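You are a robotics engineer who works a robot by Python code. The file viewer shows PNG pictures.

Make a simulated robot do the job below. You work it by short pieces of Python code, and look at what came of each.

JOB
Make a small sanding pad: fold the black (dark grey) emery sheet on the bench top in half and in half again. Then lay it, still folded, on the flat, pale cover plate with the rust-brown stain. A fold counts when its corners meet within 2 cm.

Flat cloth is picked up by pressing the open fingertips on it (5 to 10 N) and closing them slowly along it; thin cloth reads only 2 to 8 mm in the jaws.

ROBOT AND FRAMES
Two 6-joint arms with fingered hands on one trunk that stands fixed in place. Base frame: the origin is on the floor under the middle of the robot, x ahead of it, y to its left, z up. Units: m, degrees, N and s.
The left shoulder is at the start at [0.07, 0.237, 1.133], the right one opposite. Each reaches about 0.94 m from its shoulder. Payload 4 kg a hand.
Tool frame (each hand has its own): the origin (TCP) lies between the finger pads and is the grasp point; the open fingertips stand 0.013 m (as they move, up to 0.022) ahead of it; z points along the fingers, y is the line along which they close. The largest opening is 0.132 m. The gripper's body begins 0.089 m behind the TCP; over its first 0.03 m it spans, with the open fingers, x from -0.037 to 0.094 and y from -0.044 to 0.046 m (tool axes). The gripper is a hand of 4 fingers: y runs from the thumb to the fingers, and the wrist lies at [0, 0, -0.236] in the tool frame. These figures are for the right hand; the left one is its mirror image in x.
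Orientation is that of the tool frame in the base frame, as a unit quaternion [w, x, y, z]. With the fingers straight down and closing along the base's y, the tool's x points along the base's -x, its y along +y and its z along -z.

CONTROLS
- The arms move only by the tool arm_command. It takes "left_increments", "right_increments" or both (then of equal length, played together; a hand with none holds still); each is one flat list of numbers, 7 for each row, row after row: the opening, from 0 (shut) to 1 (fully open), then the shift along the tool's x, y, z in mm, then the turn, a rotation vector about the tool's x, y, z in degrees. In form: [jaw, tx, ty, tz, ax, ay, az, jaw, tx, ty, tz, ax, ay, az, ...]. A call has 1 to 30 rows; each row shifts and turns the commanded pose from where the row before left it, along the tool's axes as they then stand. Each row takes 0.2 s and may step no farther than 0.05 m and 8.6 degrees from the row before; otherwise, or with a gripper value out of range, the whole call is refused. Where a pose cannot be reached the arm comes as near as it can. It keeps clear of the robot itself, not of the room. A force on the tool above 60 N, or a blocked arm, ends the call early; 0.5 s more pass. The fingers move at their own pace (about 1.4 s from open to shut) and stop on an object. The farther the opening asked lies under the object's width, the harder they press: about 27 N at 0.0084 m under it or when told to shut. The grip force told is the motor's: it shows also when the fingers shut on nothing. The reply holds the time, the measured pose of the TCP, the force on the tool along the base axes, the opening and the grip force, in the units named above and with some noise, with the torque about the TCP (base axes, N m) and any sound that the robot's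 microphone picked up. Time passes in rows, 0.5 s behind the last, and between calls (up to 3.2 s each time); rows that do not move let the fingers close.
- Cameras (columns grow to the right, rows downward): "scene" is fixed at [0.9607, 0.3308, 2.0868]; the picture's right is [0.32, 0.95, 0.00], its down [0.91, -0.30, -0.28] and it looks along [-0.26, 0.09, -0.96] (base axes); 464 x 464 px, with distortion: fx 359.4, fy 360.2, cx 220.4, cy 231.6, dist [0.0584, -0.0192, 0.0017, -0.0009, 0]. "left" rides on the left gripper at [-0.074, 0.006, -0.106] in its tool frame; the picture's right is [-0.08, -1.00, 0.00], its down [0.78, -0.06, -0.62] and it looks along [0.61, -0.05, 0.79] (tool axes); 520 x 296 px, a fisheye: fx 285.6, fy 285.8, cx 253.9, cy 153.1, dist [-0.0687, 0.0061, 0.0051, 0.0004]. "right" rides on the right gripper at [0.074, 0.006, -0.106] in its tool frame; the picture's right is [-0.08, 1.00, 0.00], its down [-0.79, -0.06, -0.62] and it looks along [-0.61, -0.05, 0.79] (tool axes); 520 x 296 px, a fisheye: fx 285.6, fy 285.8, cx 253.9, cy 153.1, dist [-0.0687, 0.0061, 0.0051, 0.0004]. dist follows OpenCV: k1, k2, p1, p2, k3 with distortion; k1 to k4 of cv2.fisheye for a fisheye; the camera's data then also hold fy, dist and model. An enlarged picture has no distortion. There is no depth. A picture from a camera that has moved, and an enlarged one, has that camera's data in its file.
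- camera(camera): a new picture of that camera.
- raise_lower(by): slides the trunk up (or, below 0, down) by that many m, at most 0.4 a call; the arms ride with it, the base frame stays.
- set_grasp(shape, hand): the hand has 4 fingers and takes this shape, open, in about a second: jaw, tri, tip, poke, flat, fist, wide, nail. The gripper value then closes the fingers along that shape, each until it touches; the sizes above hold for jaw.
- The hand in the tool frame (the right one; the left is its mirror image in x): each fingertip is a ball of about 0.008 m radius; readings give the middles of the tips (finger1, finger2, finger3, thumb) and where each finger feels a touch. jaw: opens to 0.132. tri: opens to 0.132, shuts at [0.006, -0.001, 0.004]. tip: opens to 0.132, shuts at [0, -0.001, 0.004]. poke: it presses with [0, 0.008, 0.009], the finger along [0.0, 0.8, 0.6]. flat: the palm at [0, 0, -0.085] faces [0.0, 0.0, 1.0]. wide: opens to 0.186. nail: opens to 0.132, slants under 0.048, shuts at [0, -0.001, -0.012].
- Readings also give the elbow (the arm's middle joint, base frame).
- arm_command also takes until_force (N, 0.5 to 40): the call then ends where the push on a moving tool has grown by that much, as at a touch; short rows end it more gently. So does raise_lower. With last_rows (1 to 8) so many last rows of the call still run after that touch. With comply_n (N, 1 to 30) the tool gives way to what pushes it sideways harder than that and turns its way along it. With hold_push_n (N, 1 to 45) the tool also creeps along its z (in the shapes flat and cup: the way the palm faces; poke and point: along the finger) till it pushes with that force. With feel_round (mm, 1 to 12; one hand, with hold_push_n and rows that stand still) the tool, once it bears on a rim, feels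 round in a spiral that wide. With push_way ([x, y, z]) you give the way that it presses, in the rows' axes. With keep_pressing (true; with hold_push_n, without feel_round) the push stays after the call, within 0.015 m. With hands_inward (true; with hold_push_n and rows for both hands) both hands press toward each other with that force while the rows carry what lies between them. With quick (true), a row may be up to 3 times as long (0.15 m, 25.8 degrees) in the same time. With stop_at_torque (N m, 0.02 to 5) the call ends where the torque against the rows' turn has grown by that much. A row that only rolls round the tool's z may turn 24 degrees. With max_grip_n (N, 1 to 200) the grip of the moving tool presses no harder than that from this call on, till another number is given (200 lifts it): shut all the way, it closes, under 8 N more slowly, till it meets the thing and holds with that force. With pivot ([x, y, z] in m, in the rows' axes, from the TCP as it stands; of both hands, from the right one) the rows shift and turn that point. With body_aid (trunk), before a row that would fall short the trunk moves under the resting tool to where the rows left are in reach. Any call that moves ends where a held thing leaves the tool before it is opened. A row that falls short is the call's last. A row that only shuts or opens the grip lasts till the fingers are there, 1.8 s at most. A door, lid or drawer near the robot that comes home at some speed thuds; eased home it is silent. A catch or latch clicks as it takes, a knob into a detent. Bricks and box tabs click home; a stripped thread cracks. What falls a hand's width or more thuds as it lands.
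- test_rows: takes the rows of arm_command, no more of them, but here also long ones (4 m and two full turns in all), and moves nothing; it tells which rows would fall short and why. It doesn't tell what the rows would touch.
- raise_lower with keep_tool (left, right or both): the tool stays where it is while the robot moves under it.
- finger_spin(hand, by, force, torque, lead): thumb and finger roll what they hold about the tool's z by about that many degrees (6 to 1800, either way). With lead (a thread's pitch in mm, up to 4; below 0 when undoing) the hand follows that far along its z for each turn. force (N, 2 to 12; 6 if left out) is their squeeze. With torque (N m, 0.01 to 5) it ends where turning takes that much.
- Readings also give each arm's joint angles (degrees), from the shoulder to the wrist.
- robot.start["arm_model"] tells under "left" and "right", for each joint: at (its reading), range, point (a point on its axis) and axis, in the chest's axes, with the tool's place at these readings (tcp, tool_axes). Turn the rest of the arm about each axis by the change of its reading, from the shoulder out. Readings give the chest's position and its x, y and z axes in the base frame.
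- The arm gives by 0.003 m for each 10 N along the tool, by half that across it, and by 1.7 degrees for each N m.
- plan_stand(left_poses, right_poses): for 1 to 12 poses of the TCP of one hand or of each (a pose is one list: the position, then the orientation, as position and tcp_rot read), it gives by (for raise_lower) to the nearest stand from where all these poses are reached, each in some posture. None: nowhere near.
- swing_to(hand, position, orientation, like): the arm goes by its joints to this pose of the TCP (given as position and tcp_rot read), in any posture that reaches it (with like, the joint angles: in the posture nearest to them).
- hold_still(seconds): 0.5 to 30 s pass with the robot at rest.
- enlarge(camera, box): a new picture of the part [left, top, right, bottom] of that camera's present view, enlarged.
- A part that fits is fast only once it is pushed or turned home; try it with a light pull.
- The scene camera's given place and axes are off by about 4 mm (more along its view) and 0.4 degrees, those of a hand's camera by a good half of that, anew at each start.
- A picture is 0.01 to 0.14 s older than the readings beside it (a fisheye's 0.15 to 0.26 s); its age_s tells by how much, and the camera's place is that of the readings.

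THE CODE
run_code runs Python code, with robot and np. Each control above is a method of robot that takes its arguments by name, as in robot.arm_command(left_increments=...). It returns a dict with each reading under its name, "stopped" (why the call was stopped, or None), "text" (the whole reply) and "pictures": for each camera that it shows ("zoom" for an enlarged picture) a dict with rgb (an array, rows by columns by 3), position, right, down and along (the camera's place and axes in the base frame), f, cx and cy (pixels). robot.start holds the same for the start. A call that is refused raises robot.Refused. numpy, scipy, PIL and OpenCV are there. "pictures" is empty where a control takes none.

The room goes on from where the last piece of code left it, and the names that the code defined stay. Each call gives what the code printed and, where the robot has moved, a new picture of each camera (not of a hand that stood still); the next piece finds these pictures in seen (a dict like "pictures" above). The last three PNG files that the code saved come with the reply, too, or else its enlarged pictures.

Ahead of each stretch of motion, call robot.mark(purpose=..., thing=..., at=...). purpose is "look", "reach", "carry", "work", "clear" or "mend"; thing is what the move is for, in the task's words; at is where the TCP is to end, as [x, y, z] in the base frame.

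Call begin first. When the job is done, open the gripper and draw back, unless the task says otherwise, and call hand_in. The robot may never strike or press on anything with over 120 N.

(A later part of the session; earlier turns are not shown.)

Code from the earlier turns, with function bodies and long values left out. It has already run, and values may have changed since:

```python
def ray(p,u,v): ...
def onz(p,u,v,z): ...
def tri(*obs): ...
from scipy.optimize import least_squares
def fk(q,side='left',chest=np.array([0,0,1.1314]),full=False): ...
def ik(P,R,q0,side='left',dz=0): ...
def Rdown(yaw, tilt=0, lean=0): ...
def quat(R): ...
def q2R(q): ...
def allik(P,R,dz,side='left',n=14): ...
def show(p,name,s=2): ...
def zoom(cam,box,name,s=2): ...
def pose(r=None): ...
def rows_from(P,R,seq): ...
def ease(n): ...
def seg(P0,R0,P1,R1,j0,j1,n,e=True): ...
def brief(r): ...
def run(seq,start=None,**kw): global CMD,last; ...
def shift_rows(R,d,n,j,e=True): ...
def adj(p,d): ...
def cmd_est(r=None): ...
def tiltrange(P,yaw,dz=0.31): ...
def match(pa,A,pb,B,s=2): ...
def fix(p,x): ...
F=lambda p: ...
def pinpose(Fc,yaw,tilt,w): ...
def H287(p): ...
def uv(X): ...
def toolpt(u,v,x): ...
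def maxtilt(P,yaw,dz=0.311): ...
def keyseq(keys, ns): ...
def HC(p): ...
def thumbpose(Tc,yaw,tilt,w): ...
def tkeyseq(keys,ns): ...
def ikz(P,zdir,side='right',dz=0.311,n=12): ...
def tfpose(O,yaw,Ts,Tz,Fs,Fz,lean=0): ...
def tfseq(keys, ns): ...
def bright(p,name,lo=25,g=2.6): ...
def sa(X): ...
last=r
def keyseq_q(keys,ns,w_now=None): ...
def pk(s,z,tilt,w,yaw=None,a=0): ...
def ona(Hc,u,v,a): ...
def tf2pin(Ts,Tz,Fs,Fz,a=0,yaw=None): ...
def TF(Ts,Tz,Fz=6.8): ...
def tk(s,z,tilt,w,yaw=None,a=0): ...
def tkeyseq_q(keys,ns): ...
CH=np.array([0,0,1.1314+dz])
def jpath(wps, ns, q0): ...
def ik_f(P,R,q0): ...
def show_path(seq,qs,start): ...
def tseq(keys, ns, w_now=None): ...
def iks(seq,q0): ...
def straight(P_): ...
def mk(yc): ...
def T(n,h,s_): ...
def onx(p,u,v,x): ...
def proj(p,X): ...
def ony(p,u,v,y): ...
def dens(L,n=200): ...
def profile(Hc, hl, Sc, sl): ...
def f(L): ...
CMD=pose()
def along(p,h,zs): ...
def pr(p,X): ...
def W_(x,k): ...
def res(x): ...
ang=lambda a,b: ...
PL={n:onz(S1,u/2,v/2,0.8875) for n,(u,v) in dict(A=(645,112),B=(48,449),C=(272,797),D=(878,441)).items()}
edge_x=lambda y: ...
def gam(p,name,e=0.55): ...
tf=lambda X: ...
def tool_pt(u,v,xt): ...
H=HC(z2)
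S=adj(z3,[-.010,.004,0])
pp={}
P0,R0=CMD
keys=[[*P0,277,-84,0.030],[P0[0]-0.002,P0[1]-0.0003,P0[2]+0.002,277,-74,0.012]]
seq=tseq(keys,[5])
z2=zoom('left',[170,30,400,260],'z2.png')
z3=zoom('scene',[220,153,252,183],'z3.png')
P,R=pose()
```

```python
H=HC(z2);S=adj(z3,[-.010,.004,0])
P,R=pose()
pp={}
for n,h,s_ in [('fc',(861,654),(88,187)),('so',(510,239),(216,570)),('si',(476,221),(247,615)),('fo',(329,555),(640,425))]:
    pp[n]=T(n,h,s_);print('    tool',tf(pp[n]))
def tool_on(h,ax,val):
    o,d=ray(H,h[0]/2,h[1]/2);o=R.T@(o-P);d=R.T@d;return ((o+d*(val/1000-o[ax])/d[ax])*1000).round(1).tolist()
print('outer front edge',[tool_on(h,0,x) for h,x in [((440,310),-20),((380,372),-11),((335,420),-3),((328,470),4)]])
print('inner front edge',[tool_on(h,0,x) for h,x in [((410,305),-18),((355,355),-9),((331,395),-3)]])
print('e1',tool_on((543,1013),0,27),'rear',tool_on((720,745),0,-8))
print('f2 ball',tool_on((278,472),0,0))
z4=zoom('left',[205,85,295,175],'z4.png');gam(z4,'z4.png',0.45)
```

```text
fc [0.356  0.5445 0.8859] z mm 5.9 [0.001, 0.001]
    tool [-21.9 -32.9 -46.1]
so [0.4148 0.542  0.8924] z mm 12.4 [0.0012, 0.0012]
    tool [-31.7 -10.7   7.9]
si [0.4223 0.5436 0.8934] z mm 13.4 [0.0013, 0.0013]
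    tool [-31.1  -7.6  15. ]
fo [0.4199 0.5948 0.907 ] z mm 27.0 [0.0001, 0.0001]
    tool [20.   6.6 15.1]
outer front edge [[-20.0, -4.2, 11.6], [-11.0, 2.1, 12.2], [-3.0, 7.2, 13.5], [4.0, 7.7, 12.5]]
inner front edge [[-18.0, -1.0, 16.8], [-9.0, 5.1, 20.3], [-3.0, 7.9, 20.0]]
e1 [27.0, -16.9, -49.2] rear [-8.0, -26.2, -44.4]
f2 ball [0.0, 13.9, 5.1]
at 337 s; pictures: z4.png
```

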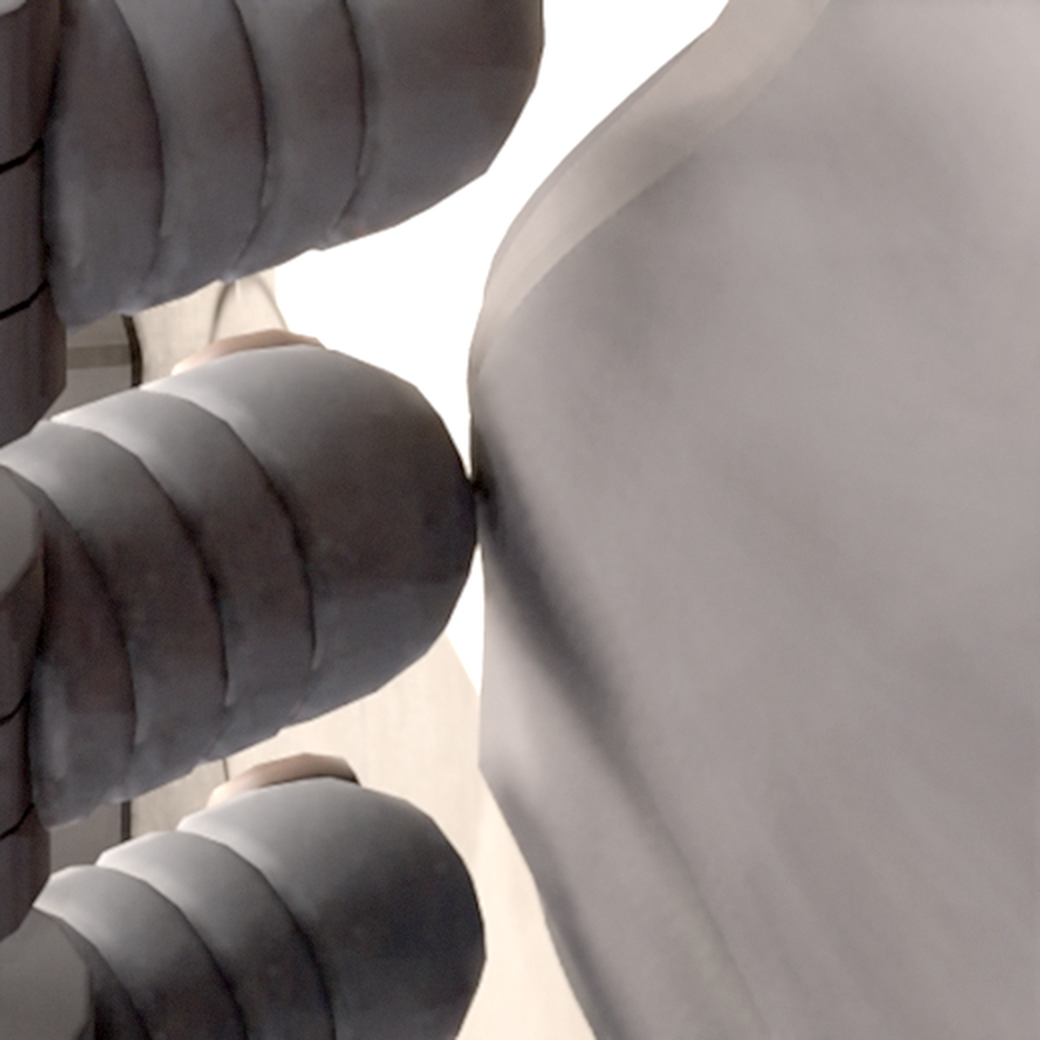

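```python
PC=np.mean([PL[k] for k in 'ABCD'],axis=0);e=np.array([-0.225,0.974,0]);print(PC)
for P_ in ([0.41,0.565,0.94],[0.42,0.56,0.945],[0.43,0.555,0.95]): print(P_,straight(P_))
P0,R0=CMD;w=0.005
Pa=PC-0.027*e;Pa[2]=0.935
for yc in (264,265,263,266,262):
    keys=[[*P0,277,-74,0.012],[P0[0],P0[1],P0[2]+0.012,276,-72,w],[0.412,0.567,0.940,yc+1,-58,w],[0.428,0.558,0.950,yc-1,-40,w],[*Pa,193,-18,w]]
    seq=tseq(keys,[3,4,3,14])
    qs=iks(seq,last['left_joint angles']);print(yc,qs[:14,4].round(0),qs[:14,5].round(0),qs[-1].round(0))
    t=robot.test_rows(left_increments=rows_from(P0,R0,seq))['text'].split('\n')[0];print(t)
```

```text
[0.4896 0.546  0.8875]
[0.41, 0.565, 0.94] (array([-56. ,  90. ,  96.1,  81.1]), 'yaw', np.float64(259.2), 'tilt', np.float64(-34.5))
[0.42, 0.56, 0.945] (array([-57.8,  95.4,  96.4,  85.1]), 'yaw', np.float64(257.9), 'tilt', np.float64(-32.2))
[0.43, 0.555, 0.95] (array([-59.2, 100. ,  96.6,  88.9]), 'yaw', np.float64(257.1), 'tilt', np.float64(-30.3))
264 [ 45.  47.  50.  51.  50.  49.  53.  72. 104. 164. 109.  96.  74.  48.] [25. 24. 23. 22. 20. 17. 14. 10.  7.  4. 11. 10. 10. 10.] [-66. 126.   0.  87. -11.  22.  63.]
left hand would fall short: row 15, 16, 17, 18, 19, 20, 21, 24 (row 15: joint 1 at its end (1 is at the shoulder); short by 0.006 m and 5.0 degrees; another posture of the arm reaches the last pose; with body_aid the robot looks for a place from which the rows are in reach)
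265 [ 45.  47.  50.  52.  52.  53.  59.  79. 113. 164. 114. 102.  79.  51.] [25. 24. 23. 22. 20. 17. 14. 10.  7.  5. 11. 10.  9.  9.] [-66. 126.   0.  87. -11.  22.  63.]
left hand would fall short: row 15, 16, 17, 18, 19, 20, 21, 24 (row 15: joint 1 at its end (1 is at the shoulder); short by 0.005 m and 4.0 degrees; another posture of the arm reaches the last pose; with body_aid the robot looks for a place from which the rows are in reach)
263 [ 45.  47.  50.  51.  48.  45.  48.  64.  95. 164. 164.  91.  70.  45.] [25. 24. 23. 22. 20. 17. 15. 10.  6.  2.  2. 10. 10. 10.] [-66. 126.   0.  87. -11.  22.  63.]
left hand would fall short: row 15, 16, 17, 18, 19, 20, 21, 24 (row 15: joint 1 at its end (1 is at the shoulder); short by 0.007 m and 6.0 degrees; another posture of the arm reaches the last pose; with body_aid the robot looks for a place from which the rows are in reach)
266 [ 45.  47.  50.  52.  54.  56.  64.  86. 120. 164. 119. 107.  83.  54.] [25. 24. 23. 22. 19. 17. 14. 10.  8.  6. 12. 10.  9.  9.] [-66. 126.   0.  87. -11.  22.  63.]
left hand would fall short: row 15, 16, 17, 18, 19, 20, 21, 24 (row 15: joint 1 at its end (1 is at the shoulder); short by 0.005 m and 4.0 degrees; another posture of the arm reaches the last pose; with body_aid the robot looks for a place from which the rows are in reach)
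262 [45. 47. 50. 50. 46. 42. 43. 57. 83. 19. 81. 86. 87. 86.] [ 25.  24.  23.  22.  20.  18.  15.  11.   6.  -1. -10. -19. -29. -39.] [ 12.  44.   0.  69.  61. -88. -92.]
left hand would fall short: row 15, 16, 17, 18, 19, 20, 21, 24 (row 15: joint 1 at its end (1 is at the shoulder); short by 0.008 m and 6.0 degrees; another posture of the arm reaches the last pose; with body_aid the robot looks for a place from which the rows are in reach)
at 337 s; pictures: scene
```

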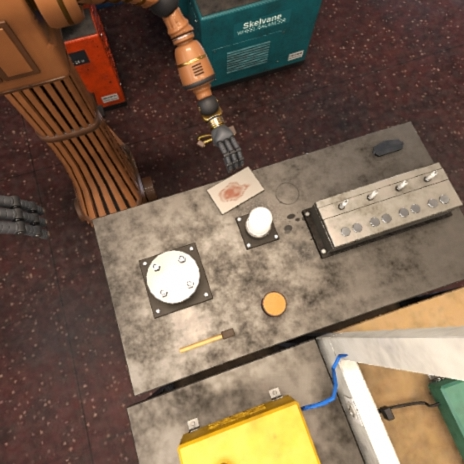

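```python
def straight2(P_,x0=[-30,40,85,35]):
    def f(x):
        q=np.array([x[0],x[1],0,x[2],x[3],0,0]);p,r=fk(q,chest=CH);return np.r_[(p-np.array(P_))*5,r[2,0]]
    s=least_squares(f,x0);x=s.x
    p,r=fk(np.array([x[0],x[1],0,x[2],x[3],0,0]),chest=CH)
    return x.round(0).tolist(),'yaw',round(float(270+np.degrees(np.arctan2(r[1,2],r[0,2]))),1),'tilt',round(float(-np.degrees(np.arccos(-r[2,2]))),1),round(s.cost,6)
for P_ in ([0.45,0.55,0.935],[0.47,0.54,0.935],[0.49,0.53,0.935],[0.50,0.52,0.935],[0.50,0.52,0.945]): print(P_,straight2(P_))
print(last['chest position'],CH)
```

```text
[0.45, 0.55, 0.935] ([-37.0, 60.0, 93.0, 59.0], 'yaw', 266.9, 'tilt', -54.5, np.float64(0.0))
[0.47, 0.54, 0.935] ([-32.0, 54.0, 92.0, 53.0], 'yaw', 268.5, 'tilt', -58.8, np.float64(0.0))
[0.49, 0.53, 0.935] ([-28.0, 49.0, 90.0, 49.0], 'yaw', 269.9, 'tilt', -62.3, np.float64(0.0))
[0.5, 0.52, 0.935] ([-26.0, 46.0, 90.0, 46.0], 'yaw', 270.2, 'tilt', -64.0, np.float64(0.0))
[0.5, 0.52, 0.945] ([-27.0, 49.0, 91.0, 48.0], 'yaw', 269.0, 'tilt', -63.8, np.float64(0.0))
[0.0011, 0.0015, 1.4436] [0.     0.     1.4439]
at 337 s; pictures: none, as the robot has not moved
```

```python
best=None
for yc in (267,267.5,268,268.5,269,269.5,270):
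    keys=[[*P0,277,-74,0.012],[P0[0],P0[1],P0[2]+0.012,276,-74,w],[0.415,0.568,0.940,273,-74,w],[0.458,0.548,0.946,yc,-68,w],[0.482,0.534,0.945,yc,-50,w],[*Pa,193,-18,w]]
    seq=tseq(keys,[3,3,3,3,14])
    qs=iks(seq,last['left_joint angles']);print(yc,qs[5:16,4].round(0),qs[5:16,5].round(0),qs[-1].round(0))
    t=robot.test_rows(left_increments=rows_from(P0,R0,seq))['text'].split('\n')[0];print('   ',t[:150])
```

```text
267 [50. 46. 39. 34. 35. 50. 49. 54. 63. 71. 76.] [ 26.  24.  20.  15.   6.  -4. -13. -18. -24. -30. -37.] [ 12.  44.   0.  69.  61. -88. -92.]
    every row is in reach
267.5 [50. 46. 41. 37. 41. 42. 47. 53. 62. 70. 75.] [ 26.  24.  20.  14.   6.  -5. -13. -18. -24. -30. -37.] [ 12.  44.   0.  69.  61. -88. -92.]
    left hand would fall short: row 11, 12 (row 11: the arm can't take that pose from this posture; short by 0.004 m and 3.0 degrees; another posture of t
268 [50. 47. 42. 39. 47. 35. 44. 51. 60. 69. 75.] [ 26.  24.  19.  14.   6.  -5. -13. -18. -24. -30. -37.] [ 12.  44.   0.  69.  61. -88. -92.]
    left hand would fall short: row 11, 12, 13 (row 11: the arm can't take that pose from this posture; short by 0.004 m and 3.0 degrees; another posture 
268.5 [50. 47. 43. 42. 53. 29. 42. 49. 59. 68. 74.] [ 26.  24.  19.  14.   6.  -5. -14. -19. -24. -30. -37.] [ 12.  44.   0.  69.  61. -88. -92.]
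    left hand would fall short: row 11, 12 (row 11: the arm can't take that pose from this posture; short by 0.007 m and 5.0 degrees; another posture of t
269 [50. 48. 45. 45. 60. 24. 40. 48. 58. 67. 74.] [ 26.  24.  19.  13.   6.  -6. -14. -19. -24. -30. -37.] [ 12.  44.   0.  69.  61. -88. -92.]
    left hand would fall short: row 11, 12, 14, 15 (row 11: the arm can't take that pose from this posture; short by 0.007 m and 5.0 degrees; another post
269.5 [50. 48. 46. 47. 66. 20. 38. 46. 56. 66. 73.] [ 26.  24.  19.  13.   6.  -6. -14. -19. -24. -29. -36.] [ 12.  44.   0.  69.  61. -88. -92.]
    left hand would fall short: row 11, 12, 14, 15, 16, 17, 18 (row 11: the arm can't take that pose from this posture; short by 0.007 m and 5.0 degrees; 
270 [50. 49. 48. 50. 73. 16. 36. 44. 55. 65. 73.] [ 26.  24.  19.  13.   6.  -7. -15. -19. -24. -29. -36.] [ 12.  44.   0.  69.  61. -88. -92.]
    left hand would fall short: row 11, 12, 13, 15, 16, 17, 18, 19, 20 (row 11: the arm can't take that pose from this posture; short by 0.008 m and 6.0 d
at 337 s; pictures: scene
```

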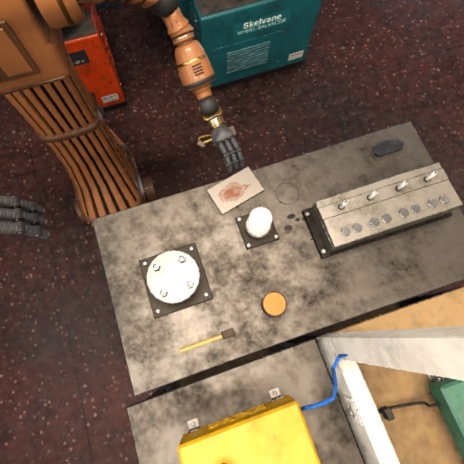

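```python
yc=266.5;w=0.005
keys=[[*P0,277,-74,0.012],[0.412,0.569,0.938,274,-74,0.012],[0.462,0.546,0.946,yc,-70,0.012]]
seq=tseq(keys,[4,5])
print(robot.test_rows(left_increments=rows_from(P0,R0,seq))['text'].split('\n')[0])
seq+=[(seq[-1][0],seq[-1][1],w/0.132)]*2
robot.mark(purpose='carry',thing='folded emery sheet',at=[0.496,0.520,0.912])
r=run(seq,start=CMD)
z2=zoom('left',[170,30,400,260],'z2.png');gam(z2,'z2.png')
z3=zoom('scene',[208,165,248,205],'z3.png');gam(z3,'z3.png',0.6)
P,R=pose()
for t in last['left_fingertips']: print((P+R@np.array(t)).round(4))
```

```text
every row is in reach
t 340.8 stop None P [0.4608, 0.5451, 0.9468] q [0.42, 0.595, 0.561, 0.393] F [-0.1, 0.6, 0.5] open 0.0053 grip 4.1
  tips [[-0.0232, 0.0078, 0.0035], [-0.0005, 0.0104, 0.0042], [0.0233, 0.0089, 0.0043], [-0.0004, -0.0081, 0.002]] joints [-33.3, 51.6, 0.0, 86.4, 30.4, 16.8, 20.0]
  | left_mean force: [0.02, 0.12, -0.07]
  | left joints allow a turn about the tool's z of: [190.0, -150.0]
[0.4653 0.5216 0.953 ]
[0.4682 0.5442 0.9552]
[0.4693 0.5679 0.9536]
[0.4599 0.5447 0.9385]
at 342 s; pictures: scene, left, z2.png, z3.png
```

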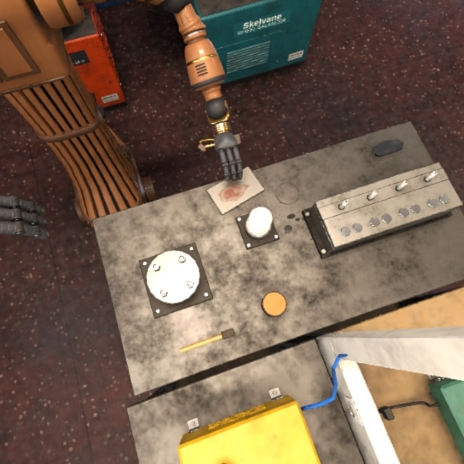

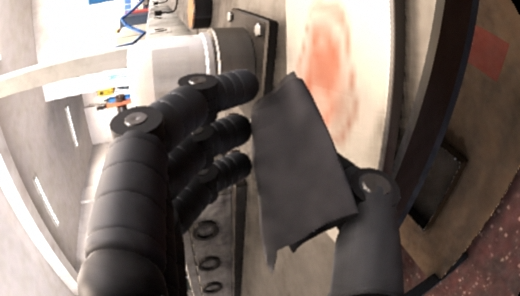

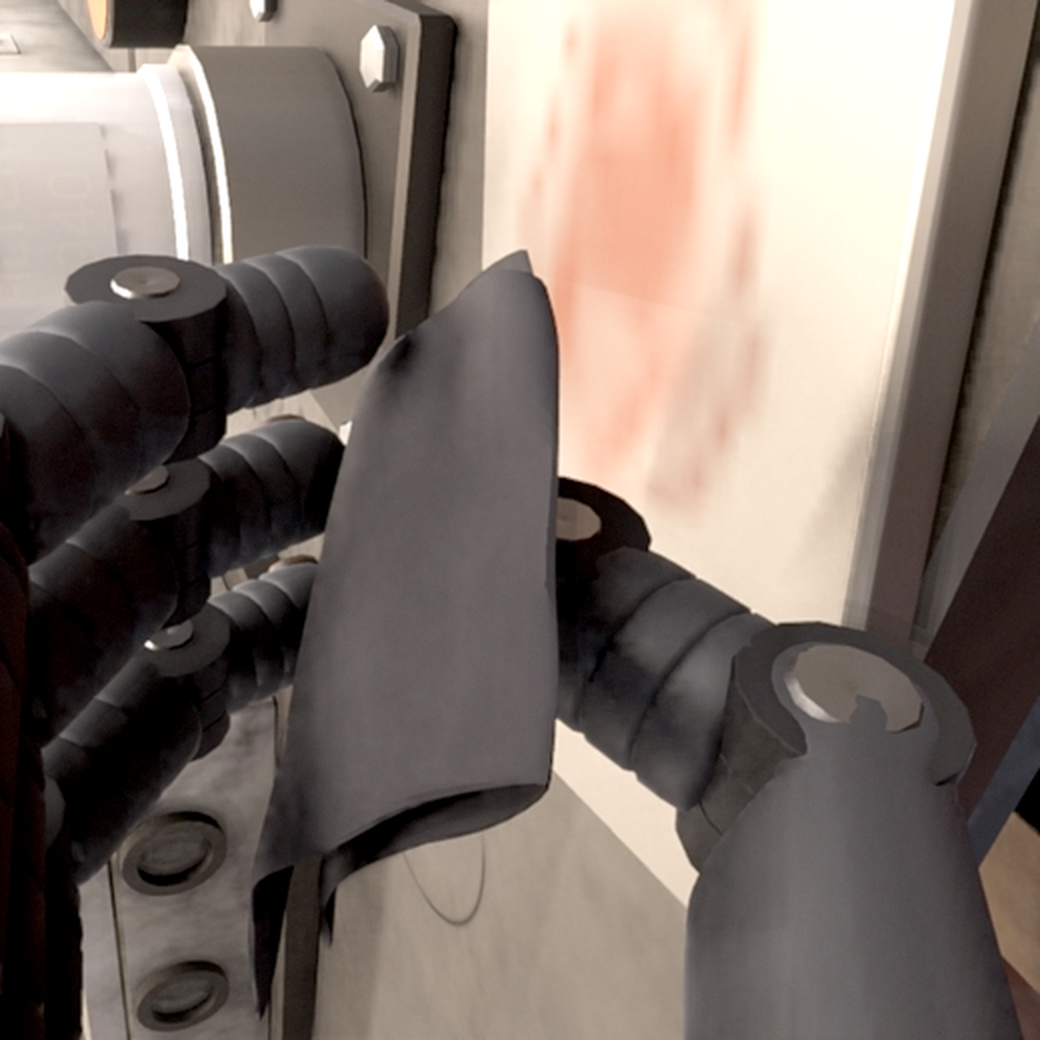

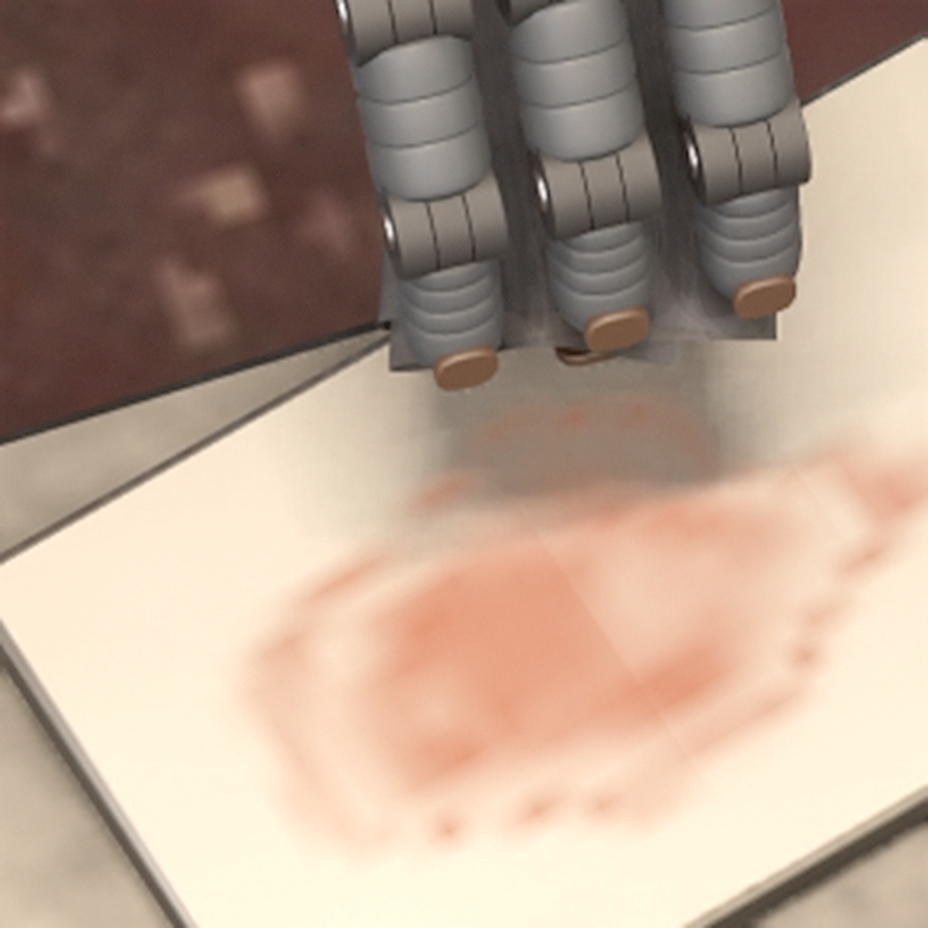

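```python
P0,R0=CMD
Pa=PC-0.030*e;Pa[2]=0.928
ok=None
for yc2,n1 in ((266.5,4),(267,4),(266,4),(265.5,4),(267.5,4),(266.5,3),(265,4)):
    keys=[[*P0,266.5,-70,w],[0.482,0.534,0.945,yc2,-50,w],[*Pa,193,-18,w]]
    seq=tseq(keys,[n1,14])
    qs=iks(seq,last['left_joint angles']);print(yc2,qs[:8,4].round(0),qs[:8,5].round(0),qs[-1].round(0))
    t=robot.test_rows(left_increments=rows_from(P0,R0,seq))['text'].split('\n')[0];print('   ',t[:150])
    if t.startswith('every') and qs[-1,5]<0: ok=seq;break
if ok:
    robot.mark(purpose='carry',thing='folded emery sheet',at=[float(Pa[0]),float(Pa[1]),0.910])
    r=run(ok,start=CMD)
    z2=zoom('left',[170,30,400,260],'z2.png');gam(z2,'z2.png')
    z3=zoom('scene',[205,172,250,217],'z3.png');gam(z3,'z3.png',0.6)
    P,R=pose()
    for t in last['left_fingertips']: print((P+R@np.array(t)).round(4))
```

```text
266.5 [30. 26. 56. 52. 56. 64. 72. 77.] [ 13.   5.  -5. -13. -18. -23. -29. -37.] [ 12.  43.   0.  69.  60. -87. -93.]
    every row is in reach
t 345.9 stop None P [0.4948, 0.5168, 0.9293] q [0.157, 0.981, 0.113, 0.018] F [-0.6, -0.7, 0.0] open 0.0029 grip 0.2
  tips [[-0.0227, 0.0089, 0.0051], [-0.0003, 0.0105, 0.0057], [0.0232, 0.0085, 0.0048], [-0.0005, -0.0117, 0.0037]] joints [11.7, 43.8, 0.0, 69.4, 60.9, -87.0, -92.0]
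  | left joints allow a turn about the tool's z of: [80.0, -260.0]
[0.475  0.5019 0.9272]
[0.4972 0.5053 0.9272]
[0.5196 0.5128 0.9274]
[0.492  0.5264 0.9221]
at 346 s; pictures: scene, left, z2.png, z3.png
```

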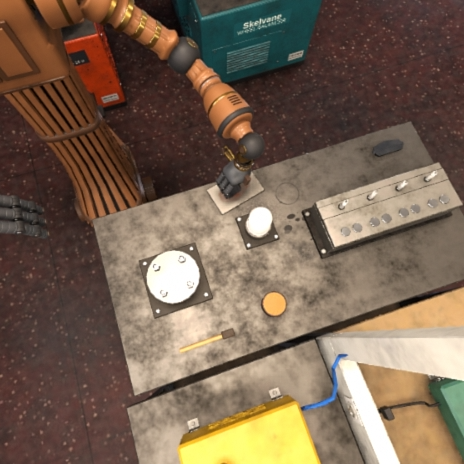

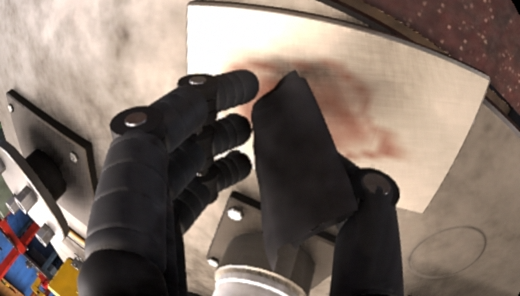

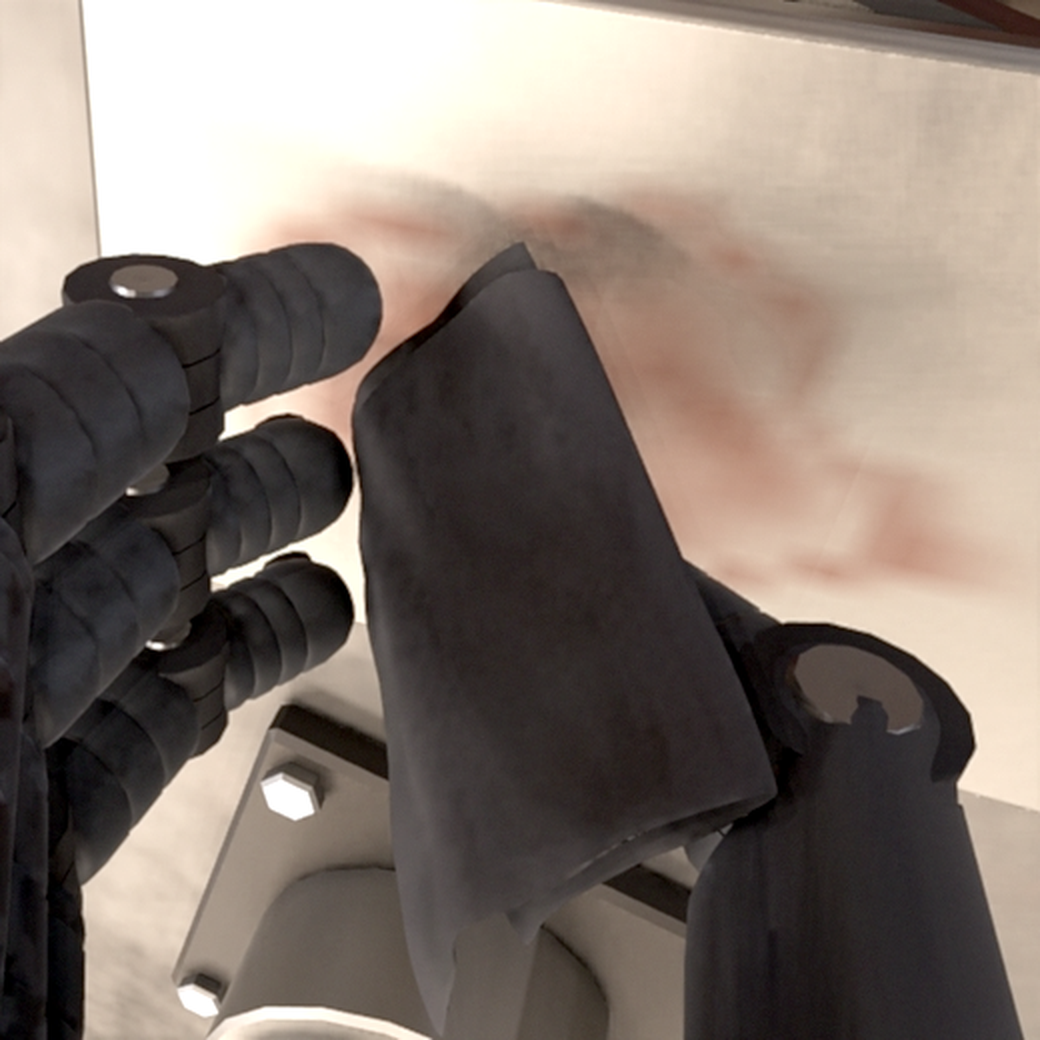

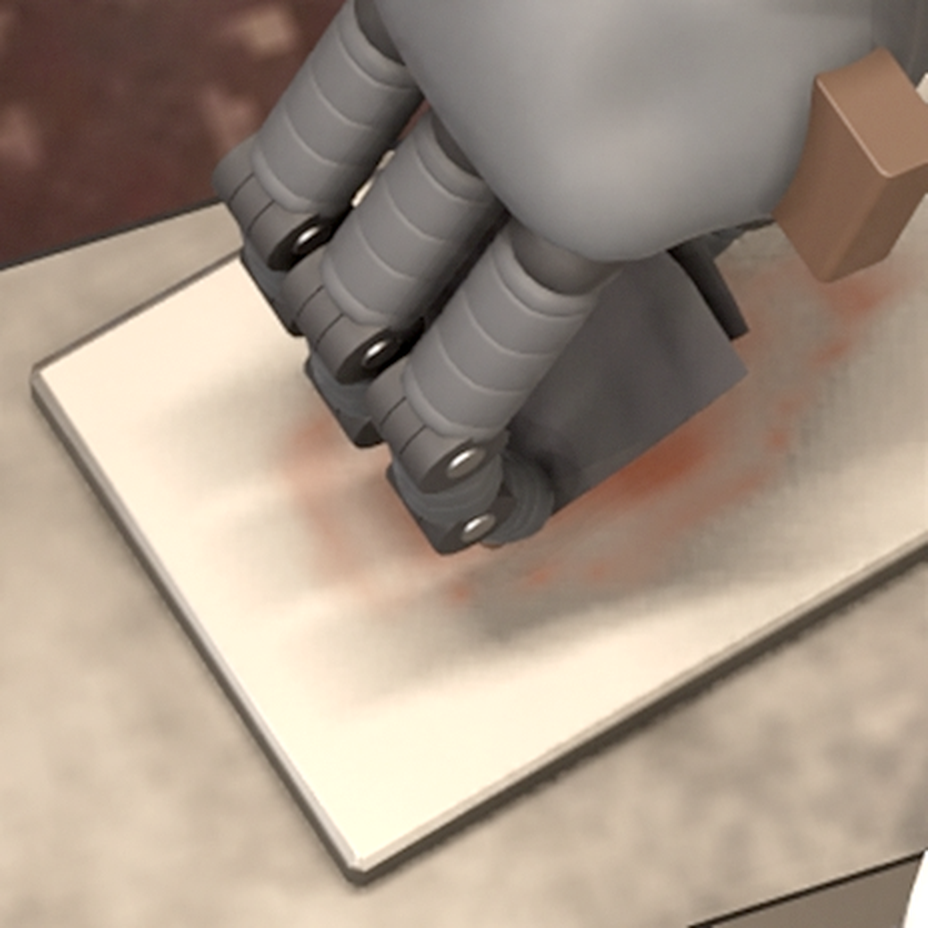

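```python
print(CMD)
print(last['text'])
z2=robot.camera(camera='left')
print(z2['text'])
from PIL import Image
Image.fromarray(z2['pictures']['left']['rgb']).resize((1040,592),Image.LANCZOS).save('h.png')
z3=zoom('scene',[190,145,280,235],'s.png')
```

```text
(array([0.4963, 0.5168, 0.928 ]), array([[ 0.9744,  0.2139,  0.0695],
       [ 0.225 , -0.9267, -0.3011],
       [ 0.    ,  0.309 , -0.9511]]))
time_s: 345.9
left_position: [0.4948, 0.5168, 0.9293]
left_tcp_rot: [0.157, 0.981, 0.113, 0.018]
left_contact_force: [-0.6, -0.7, 0.0]
left_ft_torque: [0.03, -0.01, 0.0]
left_opening: 0.0029
left_gripper_force: 0.2
left_shape: jaw
left_fingertips: [[-0.0227, 0.0089, 0.0051], [-0.0003, 0.0105, 0.0057], [0.0232, 0.0085, 0.0048], [-0.0005, -0.0117, 0.0037]]
left_joint angles: [11.7, 43.8, 0.0, 69.4, 60.9, -87.0, -92.0]
left_elbow: [0.1546, 0.4889, 1.1957]
right_position: [0.6657, 0.0196, 1.4755]
right_tcp_rot: [0.0, 0.0, 1.0, 0.0]
right_contact_force: [0.9, 0.3, -0.9]
right_ft_torque: [0.0, 0.03, -0.01]
right_opening: 0.1317
right_gripper_force: 0.0
right_shape: jaw
right_fingertips: [[0.0232, 0.0738, 0.0055], [0.0001, 0.0745, 0.0057], [-0.0231, 0.0732, 0.0052], [-0.0001, -0.0749, 0.0037]]
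right_joint angles: [112.4, -21.5, 0.0, 3.5, 8.8, -114.2, -66.4]
right_elbow: [0.3692, -0.1073, 1.6012]
left joints allow a turn about the tool's z of: [80.0, -260.0]
trunk travel left (down, up): [-0.927, 0.013]
chest position: [0.0008, 0.0015, 1.4436]
chest axes: [[1.0, -0.0003, -0.0004], [0.0003, 1.0, -0.0002], [0.0004, 0.0002, 1.0]]
taken
at 346 s; pictures: h.png, s.png
```

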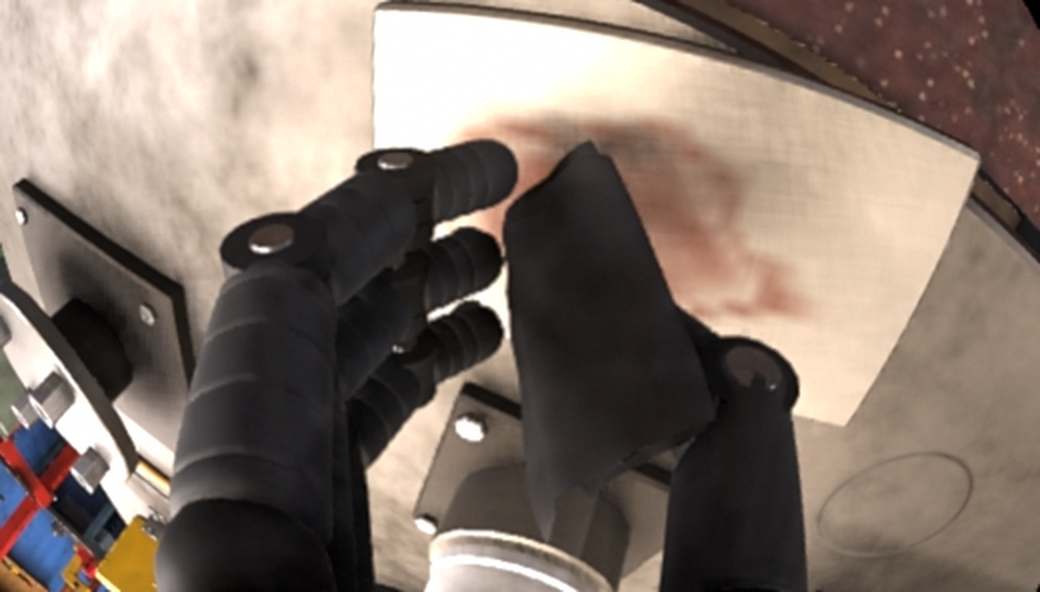

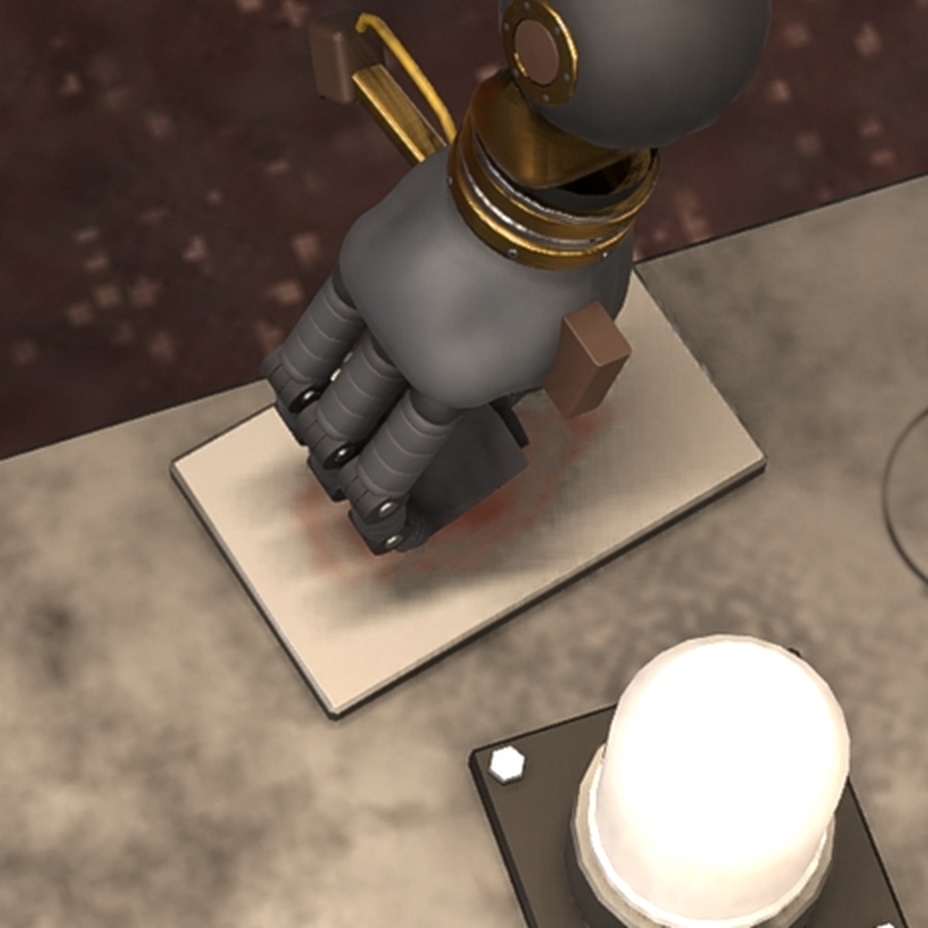

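```python
P0=CMD[0].copy()
tgt=np.array([P0[0],P0[1],0.9085])
robot.mark(purpose='carry',thing='folded emery sheet',at=[float(x) for x in tgt])
seq=tseq([[*P0,193,-18,0.005],[*tgt,193,-18,0.005]],[5])
print(robot.test_rows(left_increments=rows_from(*CMD,seq))['text'])
r=run(seq,start=CMD)
z2=zoom('left',[180,30,420,290],'h.png')
gam(z2,'h.png')
z3=zoom('scene',[203,160,268,222],'s.png')
```

```text
every row is in reach
left fingertips at the last pose, as now bent (base frame): [[0.476, 0.502, 0.908], [0.499, 0.505, 0.908], [0.521, 0.513, 0.908], [0.494, 0.526, 0.903]]
t 348.3 stop None P [0.4957, 0.5172, 0.9099] q [0.157, 0.981, 0.114, 0.018] F [0.3, -0.2, 1.2] open 0.0028 grip 0.1
  tips [[-0.0227, 0.0089, 0.0051], [-0.0003, 0.0105, 0.0057], [0.0232, 0.0085, 0.0048], [-0.0008, -0.0116, 0.0023]] joints [12.7, 42.0, 0.0, 65.9, 59.2, -85.5, -94.4]
  | left_touch: [-, -, -, [-0.0008, -0.0122, 0.0156]]
  | left joints allow a turn about the tool's z of: [70.0, -260.0]
at 348 s; pictures: scene, left, h.png, s.png
```

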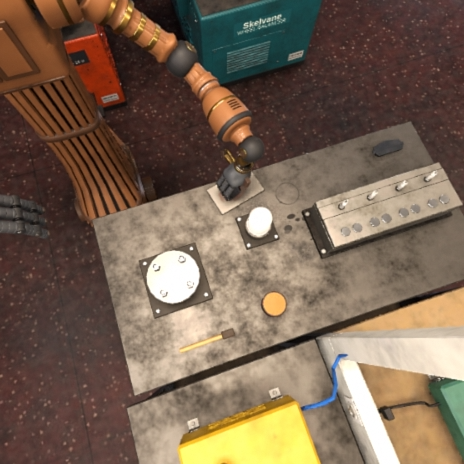

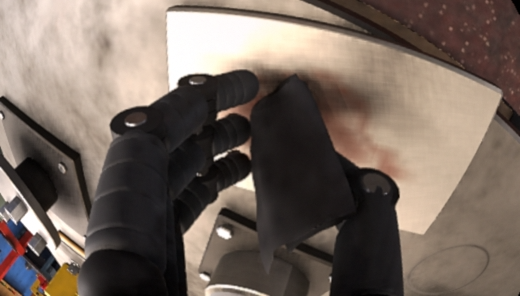

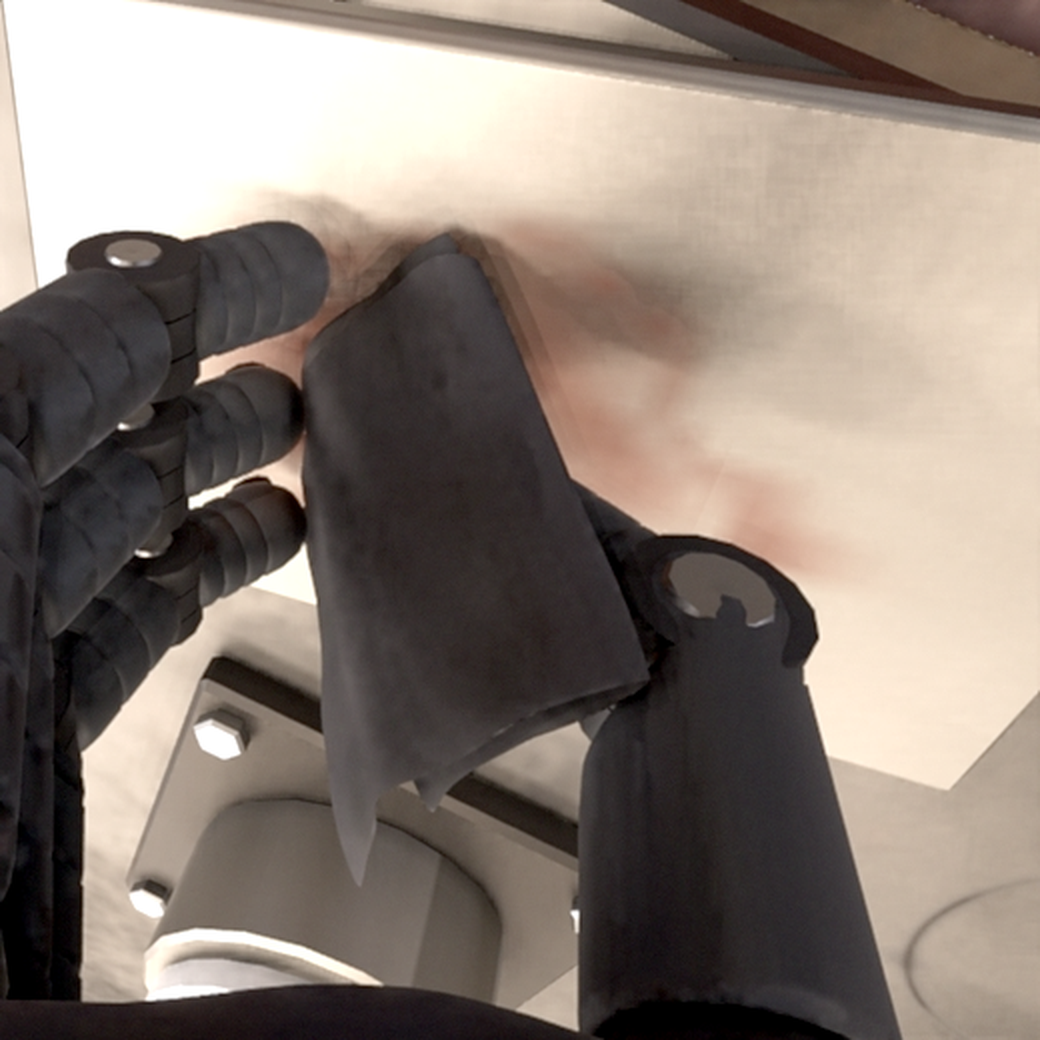

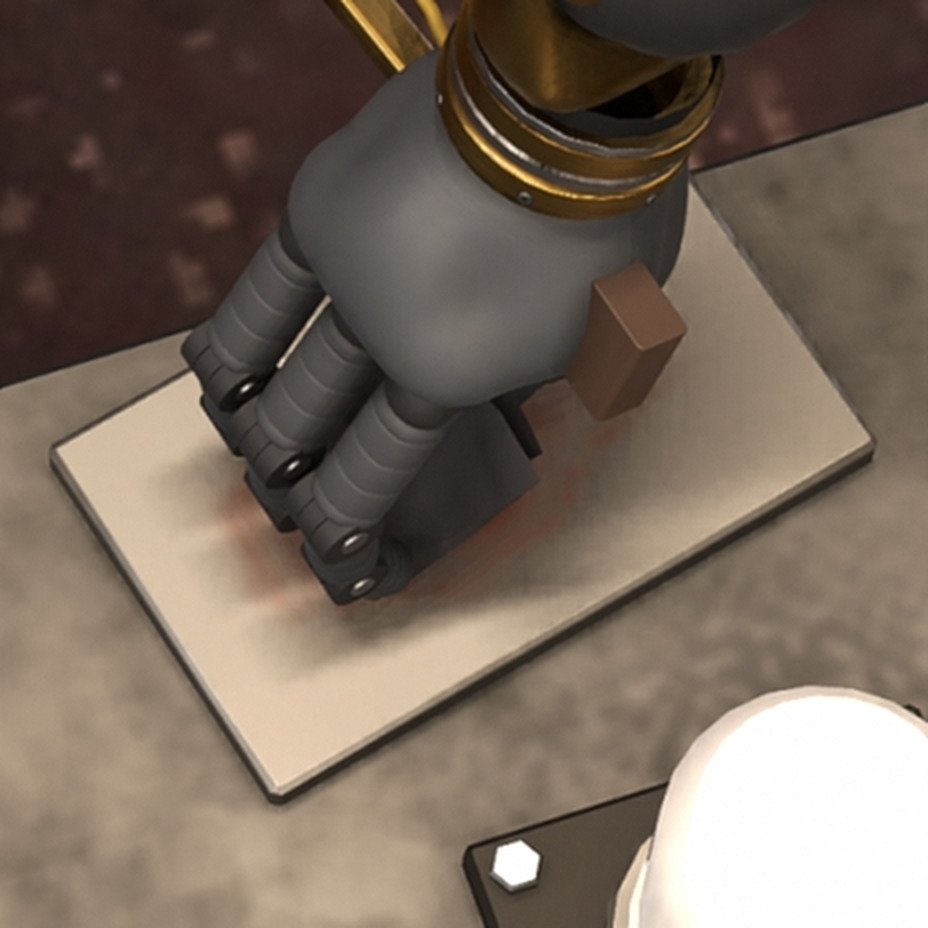

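```python
P0,R0=CMD
Fc=P0+R0@np.array([0,0.008+0.0025,0.005])
print(Fc,e)
def tcp_for(F,yaw,tilt,w): return F-Rdown(yaw,tilt)@np.array([0,0.008+w/2,0.005])
seq=[]
N=7
for i in range(1,N+1):
    s=i/N; s2=s*s*(3-2*s)
    tl=-18+20*min(1,s*1.15); w=0.005+0.042*s
    F=Fc+np.array([0,0,0.002*min(1,3*s)])-0.006*s*e
    p=tcp_for(F,193,tl,w)
    th=p+Rdown(193,tl)@np.array([0,-0.010-w/2,0.004])
    print(np.round(p,4),round(tl,1),round(w,4),np.round(th,4))
    seq.append((p,Rdown(193,tl),w/0.132))
print(robot.test_rows(left_increments=rows_from(*CMD,seq))['text'])
robot.mark(purpose='clear',thing='folded emery sheet',at=[float(x) for x in seq[-1][0]])
r=run(seq,start=CMD,max_grip_n=200)
z2=zoom('left',[180,30,440,290],'h.png')
gam(z2,'h.png')
z3=zoom('scene',[203,160,268,222],'s.png')
```

```text
[0.4989 0.5056 0.907 ] [-0.225  0.974  0.   ]
[0.4959 0.5187 0.9093] -14.7 0.011 [0.4927 0.5323 0.9014]
[0.4954 0.5206 0.9103] -11.4 0.017 [0.4915 0.5375 0.9027]
[0.495  0.5225 0.9112] -8.1 0.023 [0.4903 0.5427 0.9042]
[0.4945 0.5245 0.9121] -4.9 0.029 [0.4891 0.5479 0.906 ]
[0.4941 0.5263 0.9133] -1.6 0.035 [0.4879 0.553  0.9085]
[0.4937 0.5282 0.9148] 1.7 0.041 [0.4868 0.558  0.9118]
[0.4932 0.5302 0.9151] 2 0.047 [0.4857 0.563  0.9123]
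every row is in reach
left fingertips at the last pose, as now bent (base frame): [[0.473, 0.517, 0.911], [0.495, 0.52, 0.911], [0.517, 0.527, 0.911], [0.49, 0.541, 0.914]]
t 350.3 stop None P [0.4941, 0.5304, 0.9156] q [-0.016, 0.993, 0.115, 0.0] F [0.9, 0.3, -0.6] open 0.0465 grip 0.1
  tips [[-0.0234, 0.0305, 0.0046], [0.0, 0.0315, 0.0044], [0.0235, 0.0306, 0.0051], [0.0001, -0.0334, 0.0044]] joints [11.5, 37.8, 0.0, 76.6, 35.1, -90.8, -85.0]
  | left joints allow a turn about the tool's z of: [80.0, -250.0]
at 350 s; pictures: scene, left, h.png, s.png
```

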